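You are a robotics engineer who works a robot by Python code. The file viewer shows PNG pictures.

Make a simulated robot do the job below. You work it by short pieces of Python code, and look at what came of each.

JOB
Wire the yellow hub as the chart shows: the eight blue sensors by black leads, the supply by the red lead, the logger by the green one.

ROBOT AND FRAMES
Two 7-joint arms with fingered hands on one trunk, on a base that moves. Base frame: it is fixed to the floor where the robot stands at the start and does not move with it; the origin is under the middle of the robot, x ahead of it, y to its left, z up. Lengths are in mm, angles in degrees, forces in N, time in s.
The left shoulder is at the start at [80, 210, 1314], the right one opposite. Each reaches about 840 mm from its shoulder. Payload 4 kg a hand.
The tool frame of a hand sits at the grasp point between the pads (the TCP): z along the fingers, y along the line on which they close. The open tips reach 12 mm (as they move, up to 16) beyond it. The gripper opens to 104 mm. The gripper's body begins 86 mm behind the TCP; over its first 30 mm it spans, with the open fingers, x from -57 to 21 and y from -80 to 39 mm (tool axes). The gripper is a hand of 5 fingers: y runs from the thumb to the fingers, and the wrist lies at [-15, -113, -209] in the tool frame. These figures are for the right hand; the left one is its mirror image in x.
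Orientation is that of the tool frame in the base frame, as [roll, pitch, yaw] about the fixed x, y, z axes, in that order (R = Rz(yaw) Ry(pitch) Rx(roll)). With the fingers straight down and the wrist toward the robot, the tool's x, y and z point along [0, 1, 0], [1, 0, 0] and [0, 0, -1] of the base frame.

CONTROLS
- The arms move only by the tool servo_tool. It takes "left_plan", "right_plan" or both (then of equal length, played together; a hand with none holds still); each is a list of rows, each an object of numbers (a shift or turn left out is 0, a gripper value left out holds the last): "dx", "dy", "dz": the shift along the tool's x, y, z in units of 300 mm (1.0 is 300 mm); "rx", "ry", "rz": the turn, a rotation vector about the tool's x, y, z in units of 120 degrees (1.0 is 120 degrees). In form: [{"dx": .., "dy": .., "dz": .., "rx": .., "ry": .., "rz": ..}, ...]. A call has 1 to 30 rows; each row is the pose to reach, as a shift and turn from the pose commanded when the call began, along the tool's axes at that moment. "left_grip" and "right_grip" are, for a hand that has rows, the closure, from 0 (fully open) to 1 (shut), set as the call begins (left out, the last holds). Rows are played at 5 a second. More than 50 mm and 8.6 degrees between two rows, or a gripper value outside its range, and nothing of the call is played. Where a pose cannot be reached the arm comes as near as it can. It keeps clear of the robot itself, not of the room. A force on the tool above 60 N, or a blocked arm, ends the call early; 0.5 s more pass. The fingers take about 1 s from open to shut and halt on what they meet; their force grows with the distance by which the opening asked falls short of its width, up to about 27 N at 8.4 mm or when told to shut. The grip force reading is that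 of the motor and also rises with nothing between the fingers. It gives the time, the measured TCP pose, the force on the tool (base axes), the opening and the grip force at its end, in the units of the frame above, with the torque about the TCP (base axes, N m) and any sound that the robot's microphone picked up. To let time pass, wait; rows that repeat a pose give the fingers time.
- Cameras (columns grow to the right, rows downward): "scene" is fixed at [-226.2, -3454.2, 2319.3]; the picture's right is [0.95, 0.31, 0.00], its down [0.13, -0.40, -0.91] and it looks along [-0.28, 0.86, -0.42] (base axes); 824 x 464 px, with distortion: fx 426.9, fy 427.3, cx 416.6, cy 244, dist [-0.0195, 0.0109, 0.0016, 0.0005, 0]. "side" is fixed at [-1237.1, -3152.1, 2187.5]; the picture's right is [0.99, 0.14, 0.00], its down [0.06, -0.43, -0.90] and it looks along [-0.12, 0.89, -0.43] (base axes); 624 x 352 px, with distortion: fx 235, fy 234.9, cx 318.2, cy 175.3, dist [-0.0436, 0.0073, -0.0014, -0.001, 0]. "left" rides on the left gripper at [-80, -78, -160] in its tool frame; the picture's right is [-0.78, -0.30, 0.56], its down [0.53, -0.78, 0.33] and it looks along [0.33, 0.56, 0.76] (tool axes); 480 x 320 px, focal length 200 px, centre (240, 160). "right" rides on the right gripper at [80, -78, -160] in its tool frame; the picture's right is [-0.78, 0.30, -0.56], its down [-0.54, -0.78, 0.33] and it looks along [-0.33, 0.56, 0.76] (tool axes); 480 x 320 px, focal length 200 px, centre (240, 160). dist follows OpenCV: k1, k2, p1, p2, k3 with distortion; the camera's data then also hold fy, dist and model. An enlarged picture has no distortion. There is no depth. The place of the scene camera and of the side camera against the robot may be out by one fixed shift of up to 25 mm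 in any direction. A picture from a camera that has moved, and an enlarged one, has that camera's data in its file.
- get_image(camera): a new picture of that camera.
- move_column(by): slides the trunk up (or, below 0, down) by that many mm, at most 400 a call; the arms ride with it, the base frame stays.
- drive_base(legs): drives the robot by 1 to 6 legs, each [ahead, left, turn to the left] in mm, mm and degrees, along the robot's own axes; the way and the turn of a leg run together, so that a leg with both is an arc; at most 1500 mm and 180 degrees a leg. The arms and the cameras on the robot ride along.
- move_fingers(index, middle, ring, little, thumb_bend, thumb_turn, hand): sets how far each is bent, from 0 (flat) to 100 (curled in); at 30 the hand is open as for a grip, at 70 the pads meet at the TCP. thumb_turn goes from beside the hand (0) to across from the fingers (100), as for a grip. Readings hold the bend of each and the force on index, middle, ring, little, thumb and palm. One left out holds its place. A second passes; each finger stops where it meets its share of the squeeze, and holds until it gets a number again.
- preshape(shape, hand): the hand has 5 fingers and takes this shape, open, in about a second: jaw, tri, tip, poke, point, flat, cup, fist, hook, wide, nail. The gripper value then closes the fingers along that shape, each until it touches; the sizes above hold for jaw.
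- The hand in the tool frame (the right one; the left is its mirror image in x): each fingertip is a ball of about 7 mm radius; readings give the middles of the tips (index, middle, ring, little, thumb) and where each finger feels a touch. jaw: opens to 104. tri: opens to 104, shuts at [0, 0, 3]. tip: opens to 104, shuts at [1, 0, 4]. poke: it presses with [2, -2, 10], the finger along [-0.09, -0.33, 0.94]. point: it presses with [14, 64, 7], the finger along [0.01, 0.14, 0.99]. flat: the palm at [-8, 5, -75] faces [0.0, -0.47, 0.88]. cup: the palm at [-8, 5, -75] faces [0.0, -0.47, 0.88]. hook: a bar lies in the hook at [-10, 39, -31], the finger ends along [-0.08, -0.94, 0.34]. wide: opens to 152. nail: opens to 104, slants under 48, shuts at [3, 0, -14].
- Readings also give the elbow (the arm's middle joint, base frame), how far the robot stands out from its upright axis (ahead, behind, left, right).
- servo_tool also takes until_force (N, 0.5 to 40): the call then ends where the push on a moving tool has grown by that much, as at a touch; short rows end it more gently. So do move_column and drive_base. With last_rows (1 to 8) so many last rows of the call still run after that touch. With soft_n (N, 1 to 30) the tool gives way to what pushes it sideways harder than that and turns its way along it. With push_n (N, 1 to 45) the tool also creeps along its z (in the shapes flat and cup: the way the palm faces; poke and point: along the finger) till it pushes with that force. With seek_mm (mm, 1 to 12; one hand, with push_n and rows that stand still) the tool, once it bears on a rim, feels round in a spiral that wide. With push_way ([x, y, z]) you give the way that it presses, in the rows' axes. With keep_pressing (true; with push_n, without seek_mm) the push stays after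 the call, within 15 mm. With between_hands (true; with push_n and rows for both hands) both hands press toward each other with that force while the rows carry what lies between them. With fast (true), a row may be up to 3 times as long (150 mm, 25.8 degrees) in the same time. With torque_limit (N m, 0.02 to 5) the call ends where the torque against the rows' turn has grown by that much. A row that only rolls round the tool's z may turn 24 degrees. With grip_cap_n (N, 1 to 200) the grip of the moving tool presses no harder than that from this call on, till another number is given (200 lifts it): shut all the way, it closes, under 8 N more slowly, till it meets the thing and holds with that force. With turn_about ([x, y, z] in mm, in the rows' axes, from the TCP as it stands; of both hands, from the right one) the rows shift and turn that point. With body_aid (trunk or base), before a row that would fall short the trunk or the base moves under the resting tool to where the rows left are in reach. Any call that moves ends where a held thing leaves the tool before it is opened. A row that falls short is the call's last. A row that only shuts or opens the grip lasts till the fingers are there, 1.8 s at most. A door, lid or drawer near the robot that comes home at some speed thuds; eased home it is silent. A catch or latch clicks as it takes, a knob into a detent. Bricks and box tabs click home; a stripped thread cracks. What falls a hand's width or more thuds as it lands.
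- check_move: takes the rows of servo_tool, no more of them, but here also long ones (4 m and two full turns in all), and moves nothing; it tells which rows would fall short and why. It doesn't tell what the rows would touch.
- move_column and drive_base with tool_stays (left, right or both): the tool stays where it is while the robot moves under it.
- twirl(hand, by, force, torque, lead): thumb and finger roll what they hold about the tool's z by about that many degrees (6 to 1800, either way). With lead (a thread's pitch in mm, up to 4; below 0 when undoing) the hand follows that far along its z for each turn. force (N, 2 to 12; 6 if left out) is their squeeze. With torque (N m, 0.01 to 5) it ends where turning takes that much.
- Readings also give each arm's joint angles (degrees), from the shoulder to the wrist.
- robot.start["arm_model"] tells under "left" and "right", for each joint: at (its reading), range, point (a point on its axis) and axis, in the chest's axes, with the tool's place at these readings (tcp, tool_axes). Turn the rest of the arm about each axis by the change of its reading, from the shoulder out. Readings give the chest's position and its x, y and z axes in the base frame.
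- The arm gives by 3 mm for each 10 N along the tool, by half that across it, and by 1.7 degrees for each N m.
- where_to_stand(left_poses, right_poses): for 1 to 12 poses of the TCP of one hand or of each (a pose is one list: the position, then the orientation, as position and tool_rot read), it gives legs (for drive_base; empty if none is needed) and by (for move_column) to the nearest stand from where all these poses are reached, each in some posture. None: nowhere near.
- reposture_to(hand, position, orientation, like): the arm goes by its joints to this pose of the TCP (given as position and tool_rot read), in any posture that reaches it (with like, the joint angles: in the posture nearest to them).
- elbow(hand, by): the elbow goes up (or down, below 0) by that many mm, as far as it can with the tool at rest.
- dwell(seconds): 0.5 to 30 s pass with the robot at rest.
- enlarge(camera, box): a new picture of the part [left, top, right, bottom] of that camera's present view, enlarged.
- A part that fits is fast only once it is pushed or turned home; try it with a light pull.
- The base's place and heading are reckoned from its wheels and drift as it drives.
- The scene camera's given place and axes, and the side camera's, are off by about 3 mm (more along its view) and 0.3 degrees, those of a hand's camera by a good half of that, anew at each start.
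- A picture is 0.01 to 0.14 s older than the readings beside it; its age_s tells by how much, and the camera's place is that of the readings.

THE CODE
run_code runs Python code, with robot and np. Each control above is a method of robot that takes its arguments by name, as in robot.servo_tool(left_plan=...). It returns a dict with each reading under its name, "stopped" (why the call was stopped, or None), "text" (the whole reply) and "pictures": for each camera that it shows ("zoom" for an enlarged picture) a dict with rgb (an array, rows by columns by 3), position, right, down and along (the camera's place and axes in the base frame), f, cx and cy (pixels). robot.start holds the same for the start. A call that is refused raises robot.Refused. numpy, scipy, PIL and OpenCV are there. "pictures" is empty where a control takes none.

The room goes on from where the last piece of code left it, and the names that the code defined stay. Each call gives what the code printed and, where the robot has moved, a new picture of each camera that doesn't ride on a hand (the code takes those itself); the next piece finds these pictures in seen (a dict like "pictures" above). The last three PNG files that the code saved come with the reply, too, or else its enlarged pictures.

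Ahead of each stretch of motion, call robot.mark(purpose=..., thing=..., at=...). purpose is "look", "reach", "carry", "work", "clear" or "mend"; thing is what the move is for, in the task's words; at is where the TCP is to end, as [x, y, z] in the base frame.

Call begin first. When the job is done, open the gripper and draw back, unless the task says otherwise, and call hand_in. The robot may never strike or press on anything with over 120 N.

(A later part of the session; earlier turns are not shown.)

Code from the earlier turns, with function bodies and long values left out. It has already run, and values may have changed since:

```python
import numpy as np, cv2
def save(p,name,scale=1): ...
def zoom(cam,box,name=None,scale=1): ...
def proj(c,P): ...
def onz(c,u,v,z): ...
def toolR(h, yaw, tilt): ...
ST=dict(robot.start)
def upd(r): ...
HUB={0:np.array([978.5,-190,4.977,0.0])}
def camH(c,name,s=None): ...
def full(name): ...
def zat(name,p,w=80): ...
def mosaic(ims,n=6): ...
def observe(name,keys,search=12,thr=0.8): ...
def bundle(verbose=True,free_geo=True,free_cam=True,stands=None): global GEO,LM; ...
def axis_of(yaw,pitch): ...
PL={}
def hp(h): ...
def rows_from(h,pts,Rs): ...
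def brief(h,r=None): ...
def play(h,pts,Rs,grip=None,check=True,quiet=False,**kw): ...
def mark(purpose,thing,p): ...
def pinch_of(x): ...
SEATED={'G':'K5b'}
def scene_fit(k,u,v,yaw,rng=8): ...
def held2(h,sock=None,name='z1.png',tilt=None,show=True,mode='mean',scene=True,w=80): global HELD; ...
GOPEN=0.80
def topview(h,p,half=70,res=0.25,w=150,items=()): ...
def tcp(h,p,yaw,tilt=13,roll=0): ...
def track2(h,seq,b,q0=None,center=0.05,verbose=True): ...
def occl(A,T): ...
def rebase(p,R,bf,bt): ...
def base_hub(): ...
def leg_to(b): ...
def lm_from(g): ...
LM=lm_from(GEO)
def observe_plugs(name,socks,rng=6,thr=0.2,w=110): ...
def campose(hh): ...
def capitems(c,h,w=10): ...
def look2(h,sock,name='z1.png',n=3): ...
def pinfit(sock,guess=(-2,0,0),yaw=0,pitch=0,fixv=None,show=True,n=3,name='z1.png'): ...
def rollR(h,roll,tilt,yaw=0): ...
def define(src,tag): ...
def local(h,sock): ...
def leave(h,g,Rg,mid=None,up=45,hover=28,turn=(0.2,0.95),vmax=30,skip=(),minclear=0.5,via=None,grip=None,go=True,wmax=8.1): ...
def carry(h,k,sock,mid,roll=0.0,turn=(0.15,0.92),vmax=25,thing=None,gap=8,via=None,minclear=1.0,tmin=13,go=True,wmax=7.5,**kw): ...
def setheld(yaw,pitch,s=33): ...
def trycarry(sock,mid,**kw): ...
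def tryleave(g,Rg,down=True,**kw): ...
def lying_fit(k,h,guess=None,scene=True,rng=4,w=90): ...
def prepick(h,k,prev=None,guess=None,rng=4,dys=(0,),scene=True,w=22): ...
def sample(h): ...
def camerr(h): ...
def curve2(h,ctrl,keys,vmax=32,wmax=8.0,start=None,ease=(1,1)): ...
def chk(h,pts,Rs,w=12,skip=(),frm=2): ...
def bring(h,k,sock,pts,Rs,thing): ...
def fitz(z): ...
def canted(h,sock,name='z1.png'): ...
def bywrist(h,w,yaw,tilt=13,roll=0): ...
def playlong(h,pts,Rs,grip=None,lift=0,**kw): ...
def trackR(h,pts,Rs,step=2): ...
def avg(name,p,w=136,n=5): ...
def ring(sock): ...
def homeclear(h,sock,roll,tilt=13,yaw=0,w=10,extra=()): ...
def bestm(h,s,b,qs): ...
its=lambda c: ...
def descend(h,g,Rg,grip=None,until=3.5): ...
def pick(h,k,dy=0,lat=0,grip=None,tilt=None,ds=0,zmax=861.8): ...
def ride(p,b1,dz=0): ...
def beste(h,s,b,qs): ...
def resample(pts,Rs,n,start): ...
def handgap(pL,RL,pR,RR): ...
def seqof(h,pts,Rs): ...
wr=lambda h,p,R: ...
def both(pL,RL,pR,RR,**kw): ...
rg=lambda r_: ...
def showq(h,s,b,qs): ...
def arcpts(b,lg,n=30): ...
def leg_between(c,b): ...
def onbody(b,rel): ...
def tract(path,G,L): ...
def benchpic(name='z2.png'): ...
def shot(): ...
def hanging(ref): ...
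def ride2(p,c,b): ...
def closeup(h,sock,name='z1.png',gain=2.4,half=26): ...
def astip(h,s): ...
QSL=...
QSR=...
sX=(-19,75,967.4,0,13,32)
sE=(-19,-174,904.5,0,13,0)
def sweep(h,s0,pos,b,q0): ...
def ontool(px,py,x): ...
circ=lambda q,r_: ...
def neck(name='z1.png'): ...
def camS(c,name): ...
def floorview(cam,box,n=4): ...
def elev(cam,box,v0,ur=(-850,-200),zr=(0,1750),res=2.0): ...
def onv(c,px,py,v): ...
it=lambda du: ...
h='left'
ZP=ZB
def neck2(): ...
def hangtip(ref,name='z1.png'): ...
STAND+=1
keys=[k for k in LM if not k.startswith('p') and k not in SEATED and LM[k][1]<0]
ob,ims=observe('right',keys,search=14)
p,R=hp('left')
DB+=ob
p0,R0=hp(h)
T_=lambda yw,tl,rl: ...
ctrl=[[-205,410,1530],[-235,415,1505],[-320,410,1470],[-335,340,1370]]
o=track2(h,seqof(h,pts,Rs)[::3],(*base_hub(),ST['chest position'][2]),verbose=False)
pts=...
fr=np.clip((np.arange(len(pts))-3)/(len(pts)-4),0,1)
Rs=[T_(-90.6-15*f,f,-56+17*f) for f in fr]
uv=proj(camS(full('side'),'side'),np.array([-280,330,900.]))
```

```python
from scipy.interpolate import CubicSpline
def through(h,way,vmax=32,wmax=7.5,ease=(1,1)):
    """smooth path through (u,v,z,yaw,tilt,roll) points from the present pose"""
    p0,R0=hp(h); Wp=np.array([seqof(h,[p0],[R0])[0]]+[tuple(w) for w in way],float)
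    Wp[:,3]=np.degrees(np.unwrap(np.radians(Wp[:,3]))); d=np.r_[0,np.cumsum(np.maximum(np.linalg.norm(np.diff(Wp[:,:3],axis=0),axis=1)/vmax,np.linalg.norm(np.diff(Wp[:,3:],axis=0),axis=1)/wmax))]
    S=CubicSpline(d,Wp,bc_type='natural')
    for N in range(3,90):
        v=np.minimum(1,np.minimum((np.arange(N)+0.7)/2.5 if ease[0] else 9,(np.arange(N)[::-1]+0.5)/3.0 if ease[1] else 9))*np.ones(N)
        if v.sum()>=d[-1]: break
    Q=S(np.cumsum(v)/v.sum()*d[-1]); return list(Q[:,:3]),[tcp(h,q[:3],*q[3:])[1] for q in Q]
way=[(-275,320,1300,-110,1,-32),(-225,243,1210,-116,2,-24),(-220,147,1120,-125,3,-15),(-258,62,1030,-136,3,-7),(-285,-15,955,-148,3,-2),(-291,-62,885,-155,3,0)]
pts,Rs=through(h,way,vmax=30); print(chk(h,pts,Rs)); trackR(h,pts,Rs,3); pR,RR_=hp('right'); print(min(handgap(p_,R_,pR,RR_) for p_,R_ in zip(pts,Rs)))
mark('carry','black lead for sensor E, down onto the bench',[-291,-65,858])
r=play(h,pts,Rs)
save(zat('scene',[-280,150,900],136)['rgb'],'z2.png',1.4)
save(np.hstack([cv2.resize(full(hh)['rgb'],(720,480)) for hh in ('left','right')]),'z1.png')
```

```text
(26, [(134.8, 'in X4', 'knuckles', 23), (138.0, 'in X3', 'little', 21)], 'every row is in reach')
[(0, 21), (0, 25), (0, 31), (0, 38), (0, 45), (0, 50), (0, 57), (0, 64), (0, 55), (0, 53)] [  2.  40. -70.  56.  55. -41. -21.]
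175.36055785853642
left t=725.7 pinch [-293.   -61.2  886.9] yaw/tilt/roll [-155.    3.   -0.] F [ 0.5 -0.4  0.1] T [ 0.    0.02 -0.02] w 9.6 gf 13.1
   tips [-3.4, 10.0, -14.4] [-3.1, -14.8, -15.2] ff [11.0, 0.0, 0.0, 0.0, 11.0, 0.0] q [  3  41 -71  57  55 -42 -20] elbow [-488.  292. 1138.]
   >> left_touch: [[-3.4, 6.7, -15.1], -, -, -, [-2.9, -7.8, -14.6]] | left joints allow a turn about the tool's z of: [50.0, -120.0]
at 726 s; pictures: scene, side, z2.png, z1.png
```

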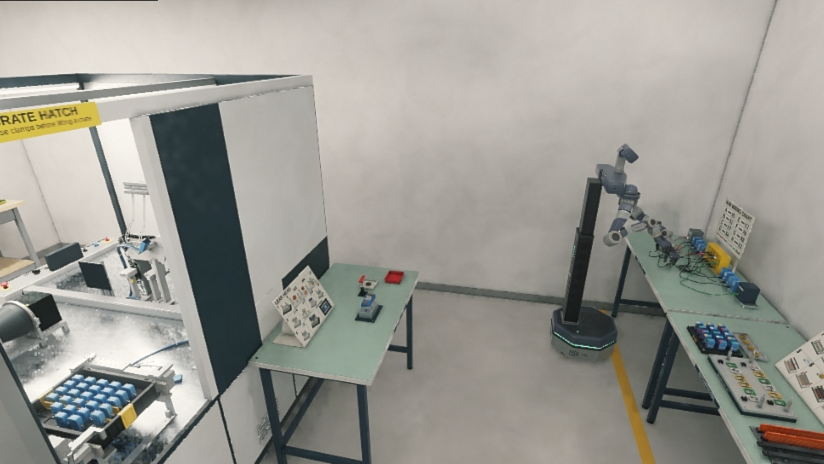

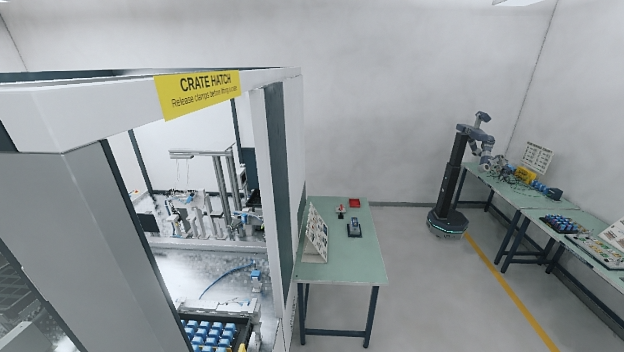

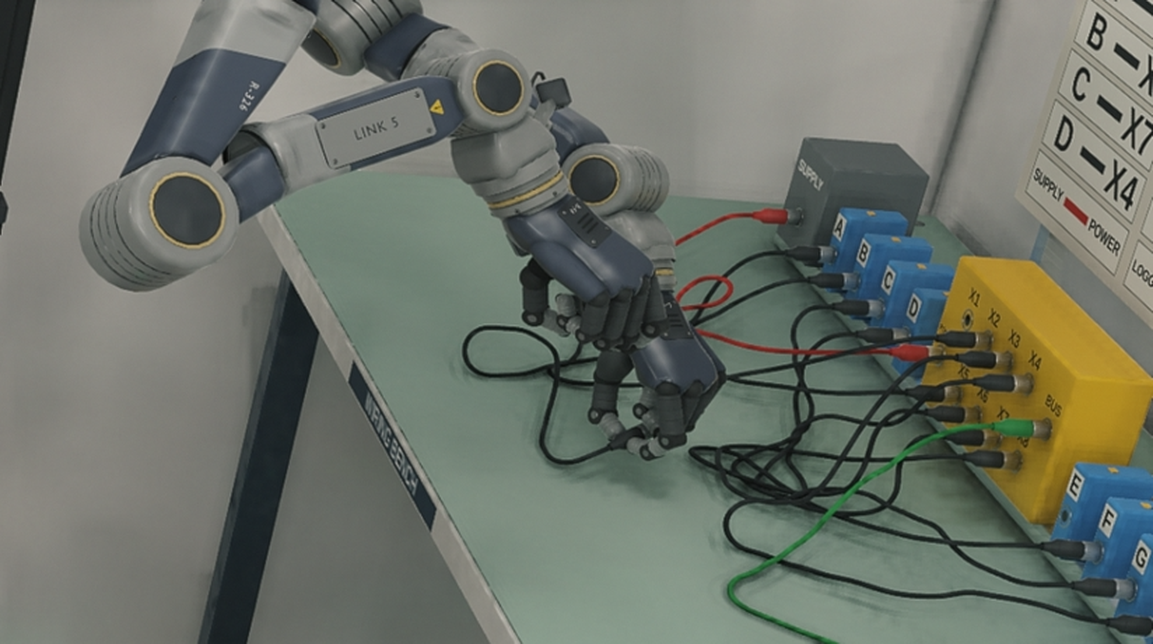

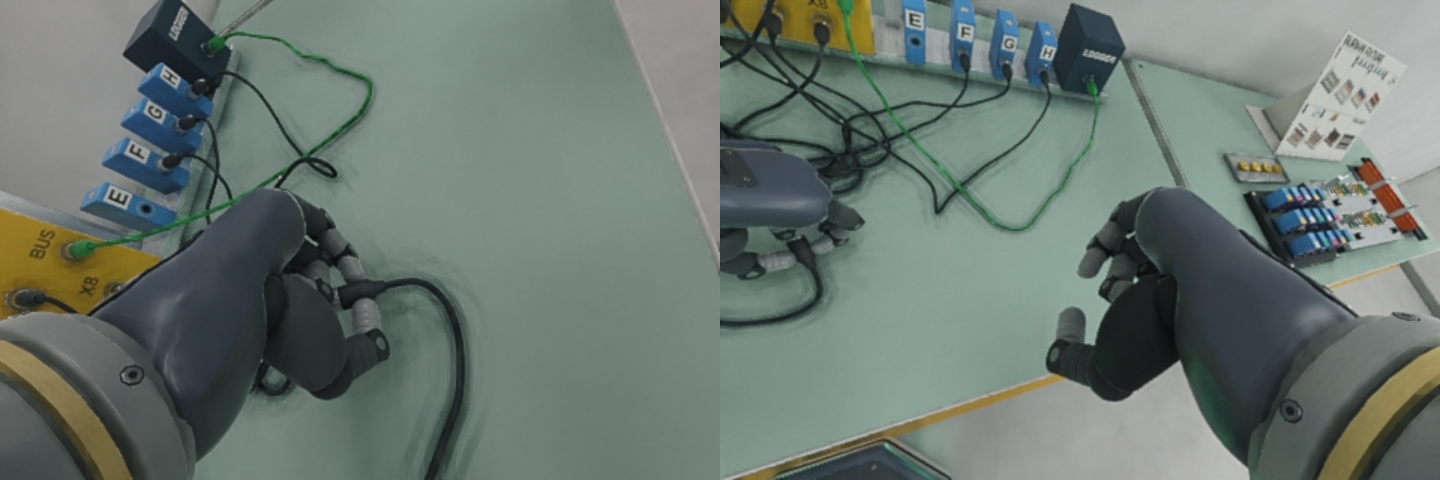

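```python
p0,R0=hp(h)
way=[(-303,-76,882,-172,3,0),(-316,-86,875,-190,3,0),(-323,-89,868,-201,3,0)]
pts,Rs=through(h,way,vmax=14,ease=(1,0)); pts+=[np.array([-324,-89.5,z]) for z in (864,861,859,857.5,856.2)]; Rs+=[tcp(h,p0,-203,3,0)[1]]*5
print(chk(h,pts,Rs)); trackR(h,pts,Rs,3)
mark('carry','black lead for sensor E, down onto the bench',[-324,-89.5,858])
r=play(h,pts,Rs,until_force=3.0)
save(zat('scene',[-280,100,900],136)['rgb'],'z2.png',1.4)
save(np.hstack([cv2.resize(full(hh)['rgb'],(720,480)) for hh in ('left','right')]),'z1.png')
```

```text
(13, [(138.6, 'in X3', 'wrist', 12), (141.5, 'in X4', 'wrist', 12)], 'every row is in reach')
[(0, 53), (0, 43), (0, 27), (0, 14), (0, 11), (0, 11)] [-25.  53. -56.  14.  91. -61. -95.]
left t=729.2 pinch [-323.7  -88.6  859.7] yaw/tilt/roll [156.9   3.   -0.2] F [ 0.7 -0.1  2.6] T [ 0.04 -0.   -0.01] w 9.8 gf 13.0
   tips [-3.8, 10.9, -15.0] [-2.5, -12.7, -16.0] ff [13.2, 0.0, 0.0, 0.0, 13.1, 0.0] q [-23  53 -57  17  91 -62 -93] elbow [-458.  189. 1178.]
   >> left_touch: [[-4.9, 6.6, -15.3], -, -, -, [-2.9, -8.3, -16.3]] | left joints allow a turn about the tool's z of: [0.0, -160.0] | stopped in row 13 (left hand): the force on the tool changed by as much as was asked; the commanded pose now lies on the row's line, as far along as the tool got
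at 729 s; pictures: scene, side, z2.png, z1.png
```

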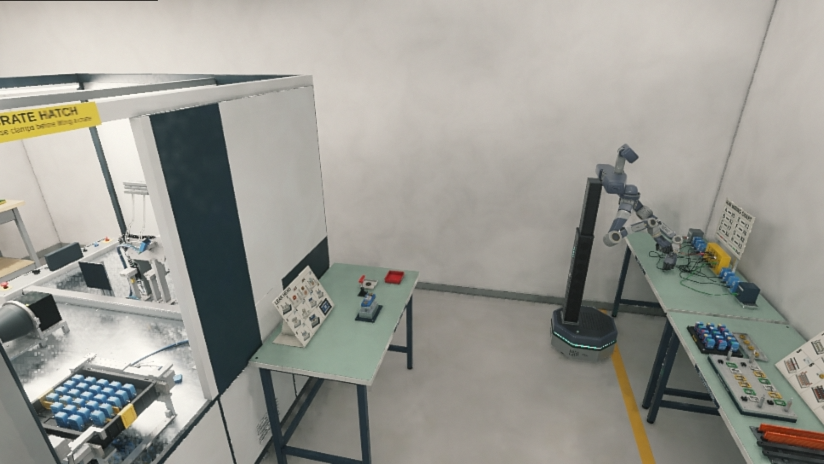

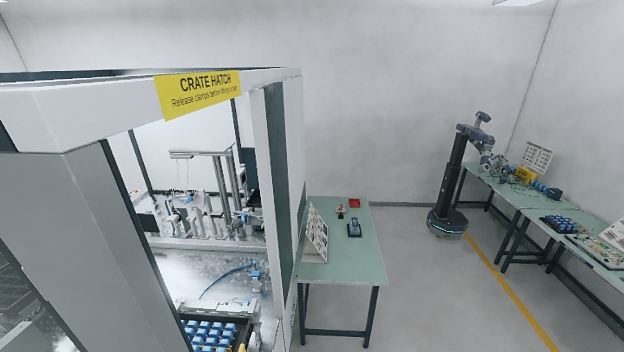

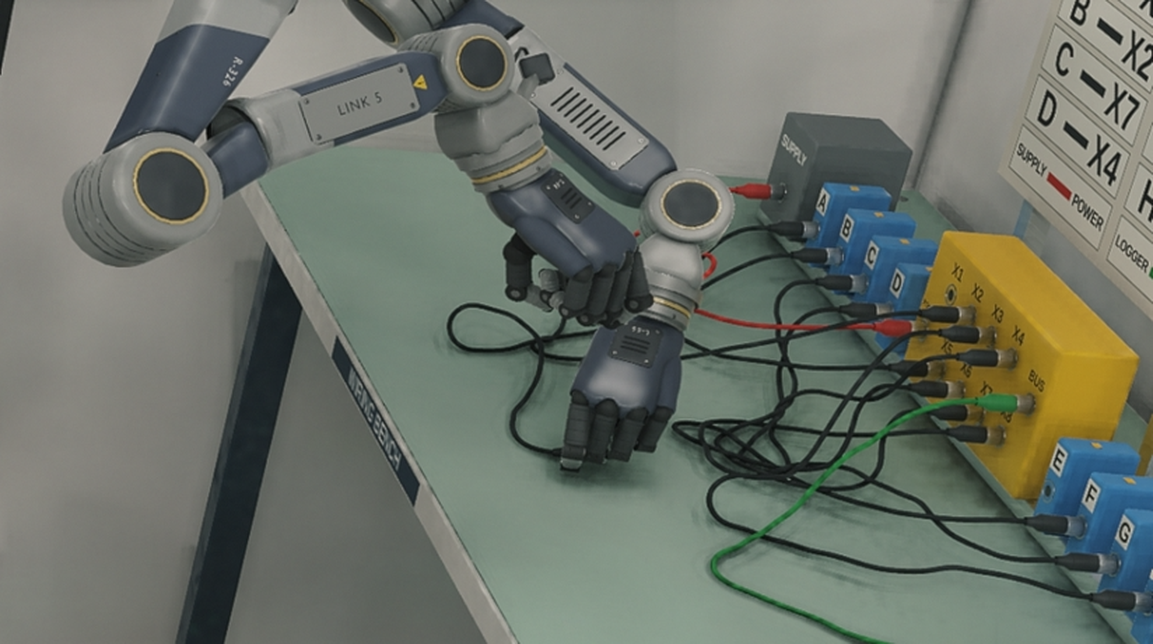

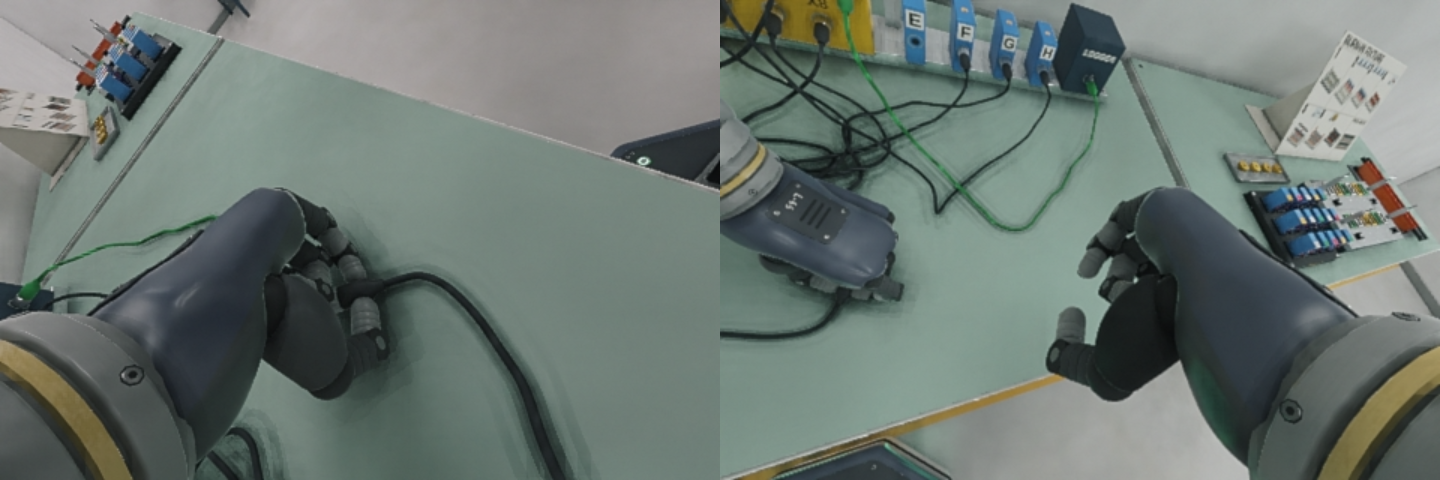

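```python
b=base_hub(); qR=np.array(ST['right_joint angles']); qL=np.array(ST['left_joint angles'])
for bb in ((b[0],b[1],b[2],1366),(-660,60,0,1366),(-620,60,0,1366),(-620,120,0,1366),(-560,100,0,1366),(-620,100,-15,1366)):
    print(np.round(bb),'right at K8a',[(yw,beste('right',(-328,-92,857.4,yw,13,0),bb,[QSR[0],qR])[0]) for yw in (-20,-40,-60,-80)])
sEL=(-19,-174,904.5,0,13,10)
for bb in ((-520,-130,0,1366),(-560,-130,0,1366),(-560,-180,0,1366),(-540,-100,-15,1366),(-560,-60,-25,1366)):
    print(bb,'left: K8a',[beste('left',(-328,-92,857.4,yw,13,0),bb,QSL[:2])[0] for yw in (-20,-50,-80)],'E',beste('left',sEL,bb,QSL[:2]),'K8b',[beste('left',(-240,350,857.4,yw,13,0),bb,QSL[:2])[0] for yw in (-30,0,30)],'X1',beste('left',sX,bb,QSL[:2]))
```

```text
[-760.   58.   -1. 1366.] right at K8a [(-20, 28), (-40, 26), (-60, 9), (-80, -26)]
[-660   60    0 1366] right at K8a [(-20, 7), (-40, 6), (-60, 16), (-80, 5)]
[-620   60    0 1366] right at K8a [(-20, 5), (-40, -1), (-60, 11), (-80, 7)]
[-620  120    0 1366] right at K8a [(-20, 16), (-40, 4), (-60, -4), (-80, 16)]
[-560  100    0 1366] right at K8a [(-20, 30), (-40, 19), (-60, 6), (-80, -78)]
[-620  100  -15 1366] right at K8a [(-20, 10), (-40, 6), (-60, 16), (-80, 7)]
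(-520, -130, 0, 1366) left: K8a [1, 5, -42] E (20, 554, -11) K8b [-17, 1, 4] X1 (21, 401, 215)
(-560, -130, 0, 1366) left: K8a [4, 7, -35] E (20, 580, -28) K8b [1, 5, 7] X1 (25, 437, 217)
(-560, -180, 0, 1366) left: K8a [5, -20, -213] E (23, 553, -30) K8b [0, 3, 5] X1 (28, 439, 193)
(-540, -100, -15, 1366) left: K8a [-4, 5, -32] E (16, 535, -12) K8b [-173, -78, 0] X1 (18, 373, 198)
(-560, -60, -25, 1366) left: K8a [-4, 5, -12] E (15, 538, -1) K8b [-288, -147, -40] X1 (16, 365, 184)
at 729 s; pictures: none, as the robot has not moved
```

```python
h='left'; p0,R0=hp(h)
way=[(-324,-88,895,-203,3,0),(-322,-55,955,-185,5,0),(-312,60,1015,-135,8,0),(-300,190,1020,-80,11,0),(-290,265,1000,-48,13,0)]
pts,Rs=through(h,way,vmax=34,wmax=8.0); print(chk(h,pts,Rs,w=22)); trackR(h,pts,Rs,3); print(min(handgap(p_,R_,pR,RR_) for p_,R_ in zip(pts,Rs)), np.round(pts[:5]).tolist())
if len(pts)<=28:
    mark('clear','black lead for sensor E',pts[-1])
    r=play(h,[p0,p0]+pts,[R0,R0]+Rs,grip=GOPEN); sample(h)
    save(zat('scene',[-280,100,900],136)['rgb'],'z2.png',1.4)
    save(np.hstack([cv2.resize(full(hh)['rgb'],(720,480)) for hh in ('left','right')]),'z1.png')
```

```text
(23, [(164.3, 'in X3', 'wrist', 2), (165.7, 'in X4', 'wrist', 2)], 'every row is in reach')
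[(0, 17), (0, 51), (0, 50), (0, 47), (0, 42), (0, 36), (0, 35), (0, 38), (0, 38)] [ 55.   2. -63. 108. -20. -76.  55.]
143.5023517940894 [[-324.0, -89.0, 869.0], [-324.0, -88.0, 892.0], [-324.0, -79.0, 923.0], [-322.0, -62.0, 948.0], [-321.0, -43.0, 968.0]]
Traceback (most recent call last):
  File "code345", line 6, in <module>
    r=play(h,[p0,p0]+pts,[R0,R0]+Rs,grip=GOPEN); sample(h)
  File "code26", line 44, in play
    r=upd(robot.servo_tool(**{h+'_plan':rows},**kw))
          ~~~~~~~~~~~~~~~~^^^^^^^^^^^^^^^^^^^^^^^^^
Refused: row 6 steps farther than a row can; nothing moved
at 729 s; pictures: scene, side
```

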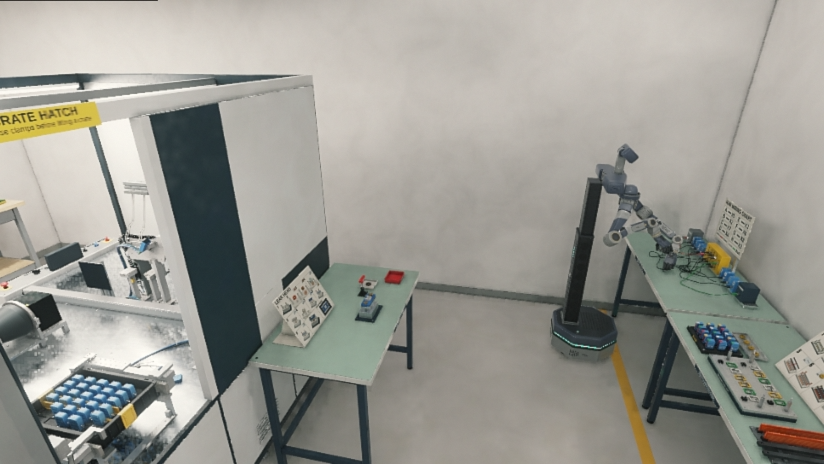

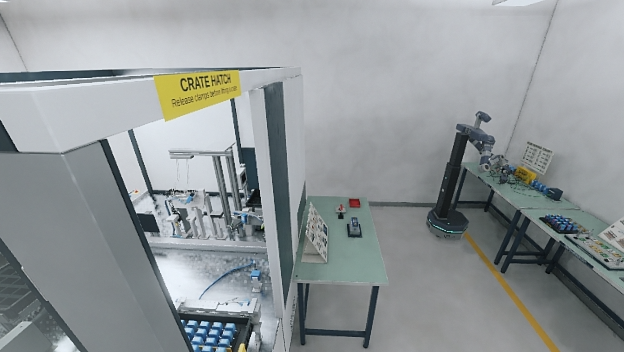

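```python
def through(h,way,vmax=32,wmax=7.5,ease=(1,1)):
    """smooth path through (u,v,z,yaw,tilt,roll) points from the present pose"""
    p0,R0=hp(h); Wp=np.array([seqof(h,[p0],[R0])[0]]+[tuple(w) for w in way],float)
    Wp[:,3]=np.degrees(np.unwrap(np.radians(Wp[:,3]))); d=np.r_[0,np.cumsum(np.maximum(np.linalg.norm(np.diff(Wp[:,:3],axis=0),axis=1)/vmax,np.linalg.norm(np.diff(Wp[:,3:],axis=0),axis=1)/wmax))]
    S=CubicSpline(d,Wp,bc_type='natural'); t=np.linspace(0,d[-1],400); Q=S(t)
    cost=np.r_[0,np.cumsum(np.maximum(np.linalg.norm(np.diff(Q[:,:3],axis=0),axis=1)/vmax,np.linalg.norm(np.diff(Q[:,3:],axis=0),axis=1)/wmax))]
    for N in range(3,90):
        v=np.minimum(1,np.minimum((np.arange(N)+0.7)/2.5 if ease[0] else 9,(np.arange(N)[::-1]+0.5)/3.0 if ease[1] else 9))*np.ones(N)
        if v.sum()>=cost[-1]: break
    Q=S(np.interp(np.cumsum(v)/v.sum()*cost[-1],cost,t)); return list(Q[:,:3]),[tcp(h,q[:3],*q[3:])[1] for q in Q]
p0,R0=hp(h); pts,Rs=through(h,way,vmax=30,wmax=7.8); print(len(pts))
r=play(h,[p0,p0]+pts,[R0,R0]+Rs,grip=GOPEN); sample(h)
save(zat('scene',[-280,100,900],136)['rgb'],'z2.png',1.4)
save(np.hstack([cv2.resize(full(hh)['rgb'],(720,480)) for hh in ('left','right')]),'z1.png')
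```

```text
24
left t=735.5 pinch [-290.9  265.1  999.2] yaw/tilt/roll [-48.   13.1  -0.3] F [ 0.4  0.6 -0.5] T [0.03 0.01 0.  ] w 21.3 gf 0.1
   tips [-2.5, 18.6, -14.4] [-3.3, -18.2, -15.2] ff [0.0, 0.0, 0.0, 0.0, 0.1, 0.0] q [ 56   3 -64 108 -18 -76  55] elbow [-688.  281. 1067.]
   >> left joints allow a turn about the tool's z of: [250.0, -50.0]
at 736 s; pictures: scene, side, z2.png, z1.png
```

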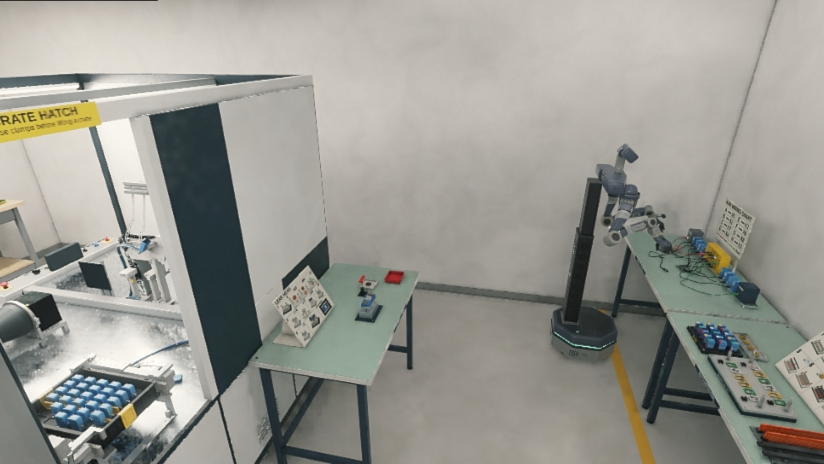

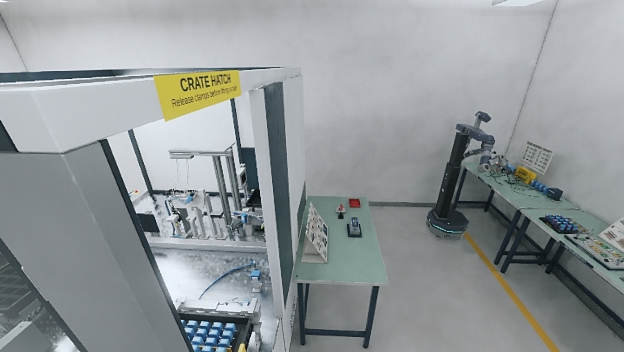

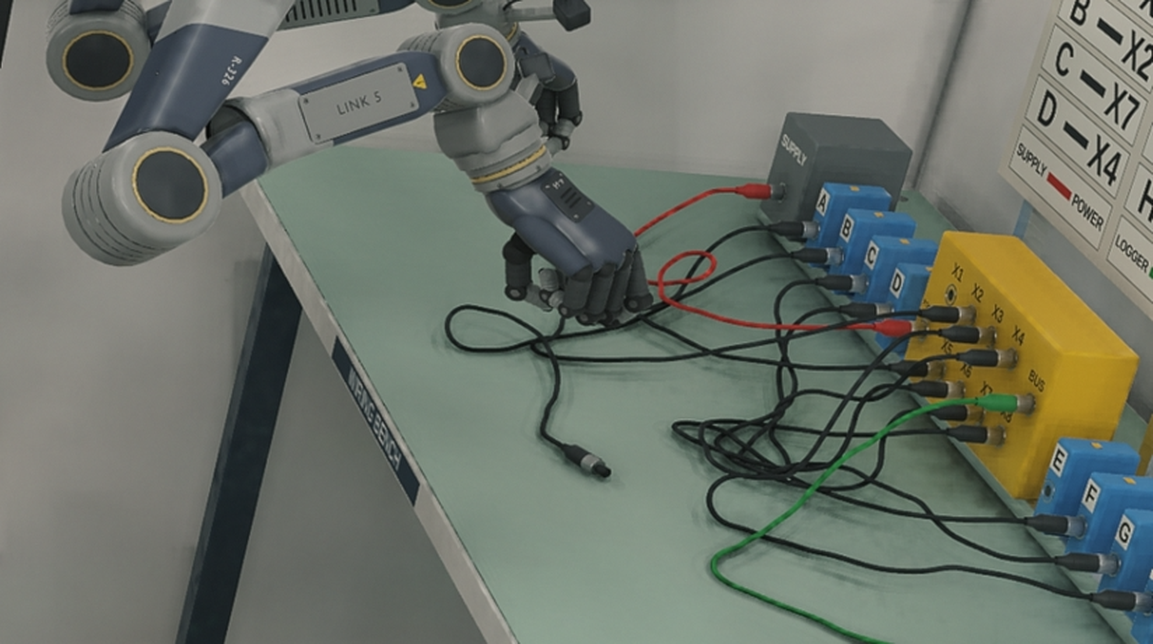

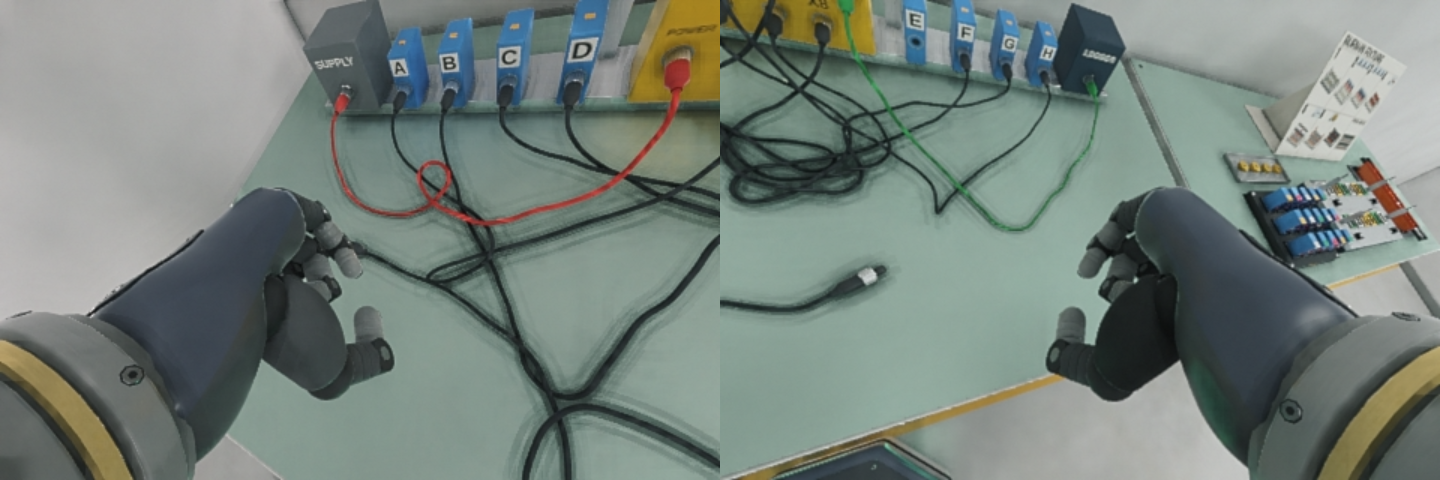

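```python
ob,ims=observe('left',['ledA','ledB','ledC','ledD','X1'],search=10); DB+=ob; bundle(free_geo=False,verbose=False); print(base_hub(),HUB[STAND])
save(topview('left',np.array([-250,290,857.]),half=160,res=0.4,w=300),'z1.png')
c=camH(full('right'),'right'); m=onz(c,(858-720)/1.5,281/1.5,ZP); print(m.round(1))
x=scene_fit('K8a',m[0],m[1],-55); im=lying_fit('K8a','right',scene=False,rng=5); save(im,'z2.png')
```

```text
left ledA 0.92 [-0.   2.4] | left ledB 0.91 [-0.6  2.2] | left ledC 0.9 [-1.2  2. ] | left ledD 0.9 [-1.6  1.6] | 
[-760.39329101   57.50884396   -0.74252478] [ 982.96931642 -168.37568811    6.94252478    0.        ]
[-318.8  -97.7  857.4]
K8a [-318.3  -96.1  857.4  -61.1   -1.7] 0.44
K8a first fit [-318.4  -98.7  857.5  -64.3    1. ] 0.39 | hand camera [-318.9  -98.   857.4  -62.8   -2.3] good 0.95
at 736 s; pictures: z1.png, z2.png
```

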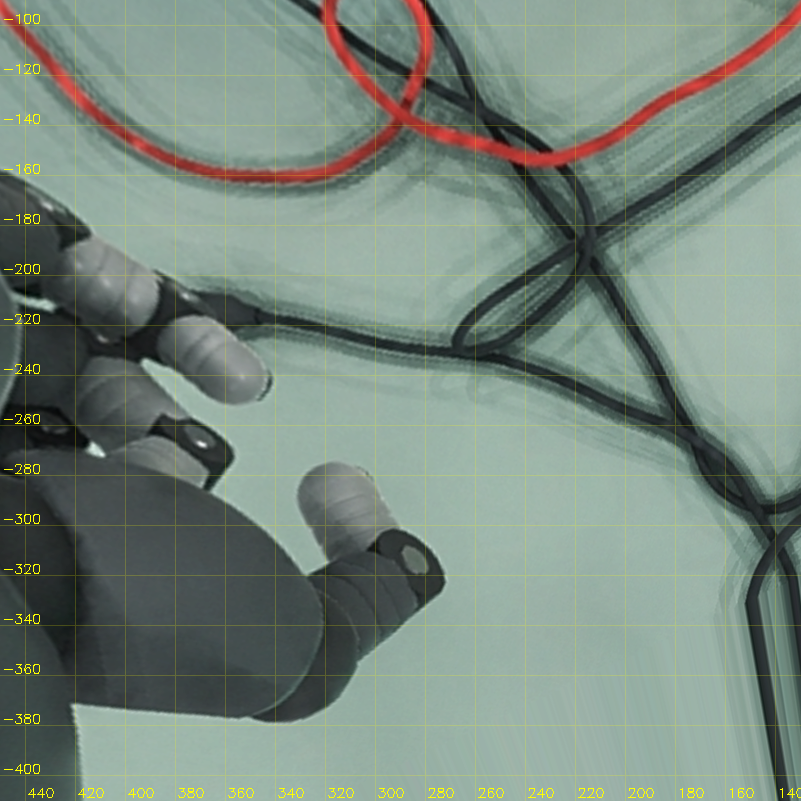

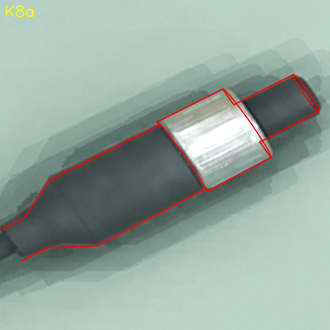

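```python
PL['K8b']=np.array([-212,372,ZP,81,0.]); sB=(-213,366,857.4,81,13,0)
QSR2=[QSR[0],np.array([-50,10,40,70,0,-50,30.]),np.array([-30,40,70,60,-20,-50,-20.])]
for bb in ((-620,130,0),(-580,130,0),(-580,180,0),(-600,130,10),(-560,100,10),(-580,160,10)):
    for z_ in (1366,):
        B_=(*bb,z_); print(B_,'X1',beste('left',sX,B_,QSL[:3]),'K8b',[beste('right',(*sB[:3],yw,13,0),B_,QSR2)[:2] for yw in (50,81,110)],'E',beste('right',sE,B_,QSR2)[:2])
b=base_hub(); x=PL['K8a']; g=pinch_of(x)
o=track2('left',[(-320,80,990,-58,13,0),(*g[:2],900,x[3],13,0),(*g,x[3],13,0)],(*b,1366))
```

```text
(-620, 130, 0, 1366) X1 (32, 558, 283) K8b [(-47, 599), (35, 554), (45, 532)] E (44, 535)
(-580, 130, 0, 1366) X1 (26, 526, 294) K8b [(9, 592), (41, 541), (52, 515)] E (57, 501)
(-580, 180, 0, 1366) X1 (28, 553, 295) K8b [(33, 553), (49, 505), (63, 483)] E (57, 502)
(-600, 130, 10, 1366) X1 (21, 578, 273) K8b [(24, 575), (49, 524), (58, 498)] E (60, 488)
(-560, 100, 10, 1366) X1 (28, 532, 287) K8b [(12, 590), (43, 537), (55, 506)] E (57, 457)
(-580, 160, 10, 1366) X1 (22, 577, 286) K8b [(32, 546), (47, 497), (66, 471)] E (62, 473)
   [-320   80  990  -58   13    0] err 0.0 margin 24 wrist 355 [ 19.  17. -71. 100. -20. -91.  87.] elbow [-601.  311. 1078.]
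   [-322.  -93.  900.  -63.   13.    0.] err 0.0 margin 35 wrist 508 [-28.  37. -58.  57.  -8. -80. 114.] elbow [-516.  201. 1120.]
   [-322.  -93.  857.  -63.   13.    0.] err 0.0 margin 42 wrist 532 [-32.  36. -57.  48.  -9. -72. 118.] elbow [-523.  191. 1118.]
at 736 s; pictures: none, as the robot has not moved
```

```python
h='left'; x=PL['K8a']; g=pinch_of(x); pL0,RL0=hp('left'); pR0,RR0=hp('right')
hov=g+[0,0,34]; pL,RL_=curve2('left',[[-310,120,1005],g+[0,15,110],hov],[(0.8,toolR('left',x[3],13))],vmax=36)
pR,RR_=curve2('right',[[-385,-350,1075]],[(1.0,tcp('right',pR0,60,10,0)[1])],vmax=16); pR,RR_=resample(pR,RR_,len(pL)-3,(pR0,RR0)); pR+=[pR[-1]]*3; RR_+=[RR_[-1]]*3
print(len(pL),min(handgap(a_,b_,c_,d_) for a_,b_,c_,d_ in zip(pL,RL_,pR,RR_)),handgap(g,RL_[-1],pR[-1],RR_[-1])); trackR('left',pL,RL_,3); trackR('right',pR,RR_,3)
mark('reach','black lead plug for hub socket X1',g)
r=both(pL,RL_,pR,RR_); sample('left')
prepick('left','K8a',rng=4,scene=False)
save(zat('scene',[-280,100,900],136)['rgb'],'z2.png',1.4)
```

```text
14 144.07982080285367 152.1619229910452
[(0, 37), (0, 32), (0, 26), (0, 27), (0, 35), (0, 36)] [-29.  36. -57.  55.  -9. -78. 114.]
[(0, 13), (0, 17), (0, 17), (0, 17), (0, 19), (0, 20)] [-65. -46.  88. 118.  40. -71.  30.]
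left t=739.4 pinch [-318.5  -90.7  889.7] yaw/tilt/roll [-62.5  12.8   0.3] F [-0.3  0.1  0.1] T [0.   0.02 0.03] w 21.3 gf 0.1
   tips [-2.5, 18.6, -14.4] [-3.3, -18.2, -15.2] ff [0.1, 0.0, 0.0, 0.0, 0.1, 0.1] q [-27  37 -61  55  -7 -78 116] elbow [-518.  201. 1124.]
   >> left joints allow a turn about the tool's z of: [180.0, -60.0] | right joints allow a turn about the tool's z of: [60.0, -150.0]
right t=739.4 pinch [-385.5 -351.4 1075.9] yaw/tilt/roll [59.7 10.1 -0.2] F [-0.2  0.2  0.2] T [-0.01 -0.01 -0.03] w 21.0 gf 0.0
   tips [1.9, 17.4, -13.1] [1.7, -18.7, -14.7] ff [0.1, 0.0, 0.0, 0.1, 0.0, 0.0] q [-66 -51  85 119  41 -68  36] elbow [-799. -361. 1180.]
   >> left joints allow a turn about the tool's z of: [180.0, -60.0] | right joints allow a turn about the tool's z of: [60.0, -150.0]
K8a first fit [-317.7  -99.2  857.4  -64.2    1.3] 0.35 | hand camera [-317.8  -99.   857.4  -63.9    0.4] good 0.90
footprint 0 [(178.7, 'in X8', 'index base'), (181.7, 'in X7', 'index base'), (191.7, 'in BUS', 'index base')]
pinch target [-320.4  -93.6  857.4]
at 739 s; pictures: scene, side, z1.png, z2.png
```

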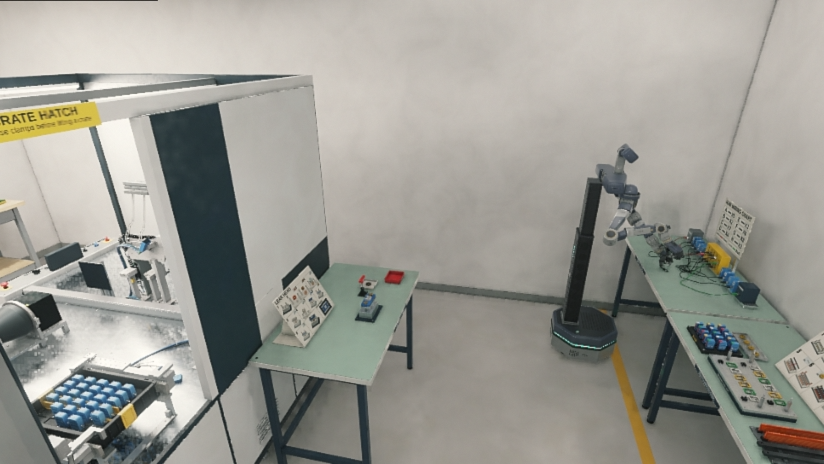

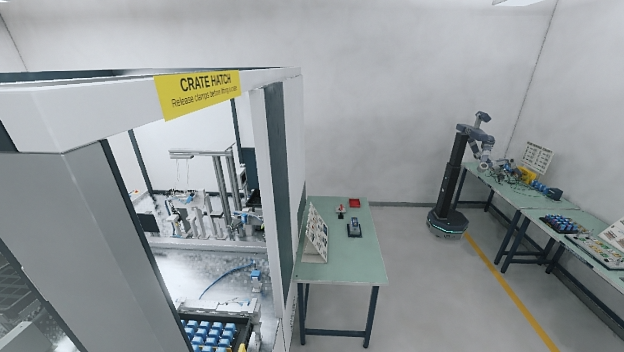

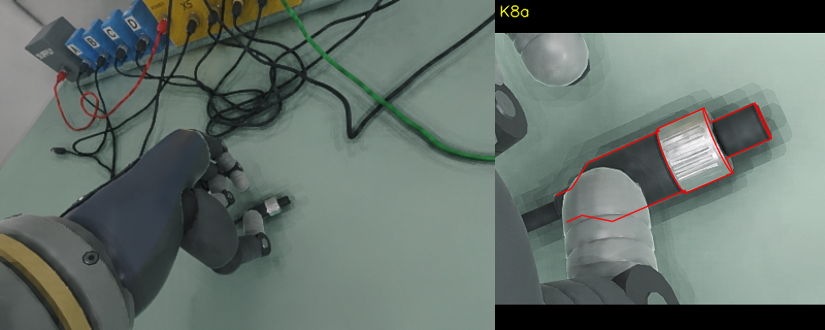

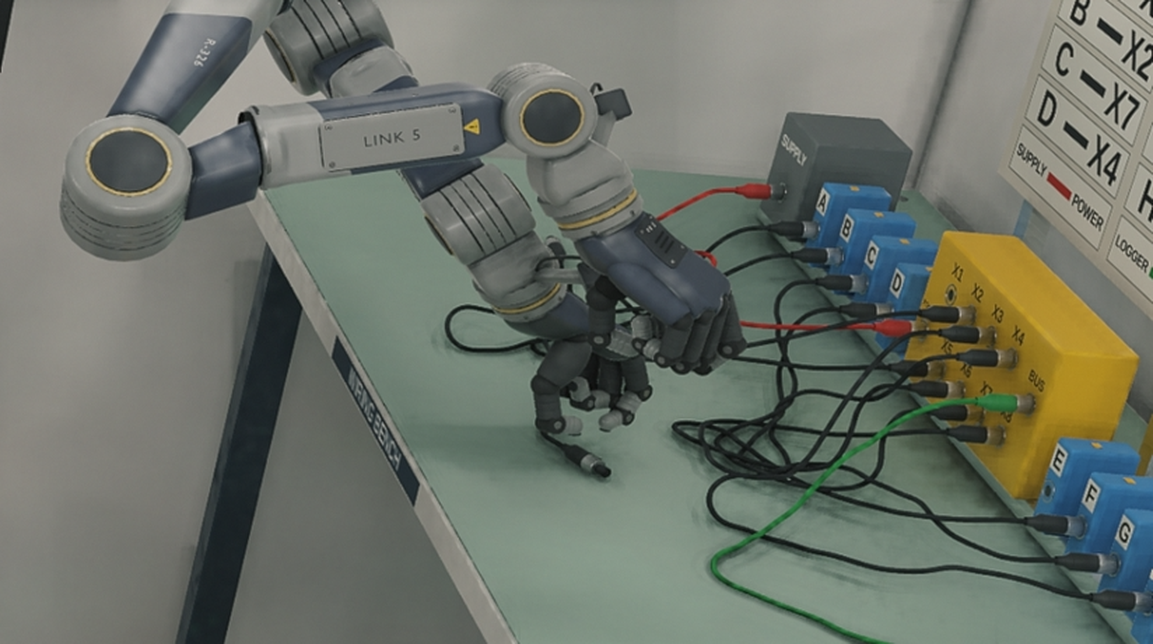

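```python
CUR='K8a'; print(ZP); ok=pick('left','K8a'); print(ok)
```

```text
857.4
left t=742.3 pinch [-319.4  -94.9  858.6] yaw/tilt/roll [-63.8  13.    0.1] F [ 0.6 -0.8  1.7] T [-0.01  0.02  0.  ] w 20.9 gf 0.0
   tips [-2.5, 18.6, -14.4] [-3.3, -18.2, -15.2] ff [0.0, 0.1, 0.0, 0.1, 1.7, 0.1] q [-29  38 -63  48  -6 -72 118] elbow [-514.  194. 1123.]
   >> left_touch: [-, -, -, -, [1.7, -19.7, -8.1]] | left joints allow a turn about the tool's z of: [160.0, -50.0] | stopped in row 10 (left hand): the force on the tool changed by as much as was asked; the commanded pose now lies on the row's line, as far along as the tool got
left t=744.2 pinch [-320.   -93.4  857.4] yaw/tilt/roll [-63.8  13.    0.2] F [-1.2  0.6  4.8] T [ 0.02 -0.03 -0.01] w 10.6 gf 12.9
   tips [-5.0, 10.4, -13.4] [-2.4, -12.6, -15.9] ff [13.2, 0.0, 0.0, 0.0, 12.5, 0.1] q [-29  38 -63  48  -6 -72 118] elbow [-517.  196. 1123.]
   >> left_mean force: [-0.36, 0.22, 3.93] | left_touch: [[-2.6, 8.1, -13.9], -, -, -, [-2.1, -9.3, -15.2]] | right_mean force: [-0.41, 0.08, -0.03] | left joints allow a turn about the tool's z of: [160.0, -50.0]
held: tip [-308.2 -121.1  858. ] yaw,pitch [-66.8  -0.9] good 0.90 grip pt [-0. -1.] s 30.3 in-hand yaw,pitch [-3.1 13.8]  
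True
at 744 s; pictures: scene, side, z1.png
```

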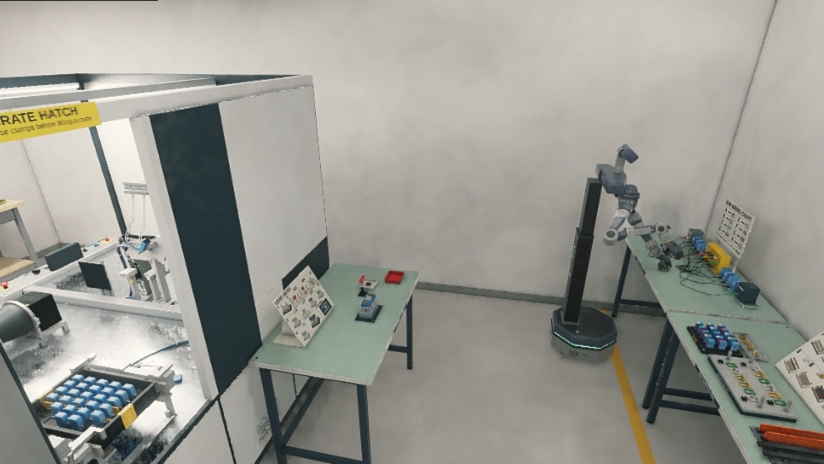

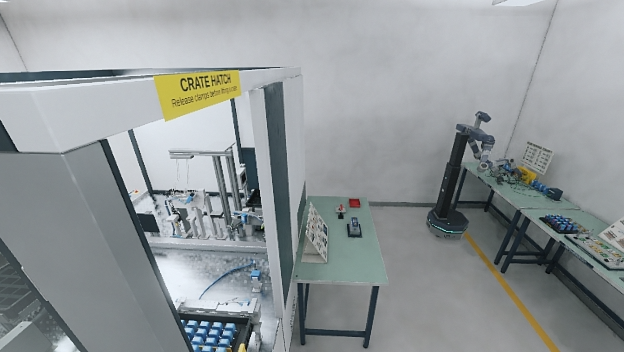

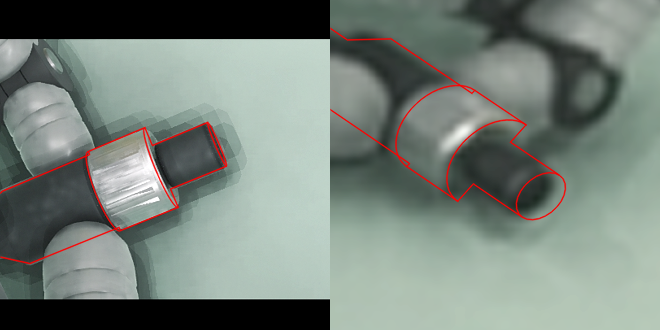

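```python
h='left'; HELD_A=dict(HELD); b=base_hub(); B11=(-570,135,0); p0,R0=hp(h)
tgt=ride2(np.array([-125,78,1005.]),B11,b); print(tgt.round())
pts,Rs=curve2(h,[p0+[0,0,80],tgt+[-5,-20,0],tgt],[(0.15,None),(1.0,tcp(h,tgt,-6+b[2],13,26)[1])],vmax=24); print(chk(h,pts,Rs,skip=('K8a',))); trackR(h,pts,Rs,2)
pR,RR_=hp('right'); print(min(handgap(p_,R_,pR,RR_) for p_,R_ in zip(pts,Rs)))
q=track2(h,seqof(h,pts,Rs),(*b,1366),verbose=False)[-1][2]; o=track2(h,[(-70,75,975,0,13,32),sX],(*B11,1366),q0=q)
```

```text
[-316.   -5. 1005.]
(13, [(182.3, 'in X4', 'index base', 3), (182.3, 'in X8', 'index base', 2)], 'every row is in reach')
[(0, 42), (0, 35), (0, 24), (0, 14), (0, 9), (0, 5), (0, 5), (0, 5)] [ -25.   33.  -27.   79.   -1. -109.  139.]
147.59503495541884
   [-70  75 975   0  13  32] err 0.0 margin 17 wrist 479 [-27.  36. -17.  67.  -1. -98. 138.] elbow [-340.  278. 1113.]
   [-19.  75. 967.   0.  13.  32.] err 0.0 margin 24 wrist 521 [-27.  44. -14.  52.  -1. -91. 135.] elbow [-311.  263. 1137.]
at 744 s; pictures: scene, side
```

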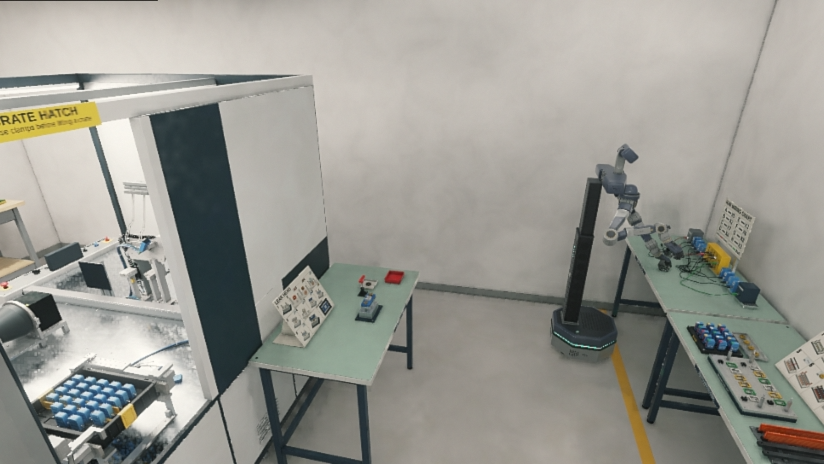

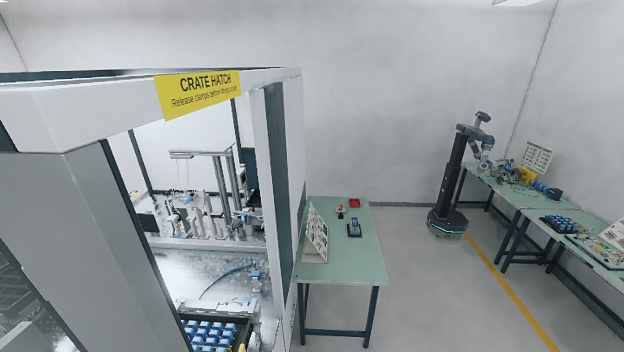

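```python
tgt=ride2(np.array([-120,80,997.]),B11,b)
pts,Rs=curve2(h,[p0+[0,0,80],tgt+[-5,-20,0],tgt],[(0.15,None),(1.0,tcp(h,tgt,-22+b[2],13,14)[1])],vmax=24); trackR(h,pts,Rs,2)
mark('carry','black lead plug for hub socket X1',[-120,80,997])
r=play(h,[q+[0,0,1.5] for q in pts],Rs)
if not r['stopped'] and ST['left_width']>7:
    r=upd(robot.drive_base(legs=[leg_to(B11)])); STAND+=1; HUB[STAND]=HUB[STAND-1].copy(); brief('left',r); sample('left')
    ob,ims=observe('left',['X1','E','ledC','ledD','ledE','ledF'],search=10); ob2,ims2=observe('right',['E','ledE','ledF','ledG','ledH'],search=10)
    save(mosaic(ims+ims2,6),'z3.png')
save(zat('scene',[-200,150,900],136)['rgb'],'z2.png',1.4)
save(np.hstack([cv2.resize(full(hh)['rgb'],(720,480)) for hh in ('left','right')]),'z1.png')
```

```text
[(0, 42), (0, 35), (0, 24), (0, 14), (0, 7), (0, 6), (0, 6)] [ -23.   35.  -38.   76.   -5. -109.  127.]
left t=746.9 pinch [-308.7   -3.1  996.5] yaw/tilt/roll [-19.9  12.5 -14.1] F [ 0.7 -0.8  0.3] T [-0.   -0.01  0.06] w 10.7 gf 5.7
   tips [-4.3, 12.0, -13.4] [-3.4, -14.2, -14.6] ff [4.6, 0.1, 0.0, 0.0, 4.6, 0.0] q [ -18   37  -45   76    0 -109  129] elbow [-512.  226. 1119.]
   >> left_touch: [[-4.4, 6.5, -13.3], -, -, -, [-2.7, -8.2, -15.5]] | left joints allow a turn about the tool's z of: [360.0, -50.0]
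left t=749.3 pinch [-117.2   86.6  998.4] yaw/tilt/roll [-18.9  12.5 -14. ] F [-0.3  0.   0.3] T [-0.   -0.02 -0.02] w 10.7 gf 5.4
   tips [-4.3, 12.0, -13.4] [-3.4, -14.2, -14.6] ff [4.5, 0.0, 0.0, 0.0, 4.6, 0.1] q [ -18   37  -45   76    0 -109  129] elbow [-322.  311. 1122.]
   >> left_touch: [[-3.9, 6.6, -14.4], -, -, -, [-3.0, -8.3, -15.5]]
left X1 0.85 [-1.4 -5.4] | left ledC 0.93 [-1.8 -2.2] | left ledD 0.92 [-2.2 -2.4] | 
right E 0.95 [-0.4 -5.8] | right ledE 0.91 [-0.4 -4.2] | right ledF 0.91 [-0.2 -4.2] | right ledG 0.92 [-0.  -4.2] | right ledH 0.93 [ 0.2 -4.2] |
at 749 s; pictures: scene, side, z3.png, z2.png, z1.png
```

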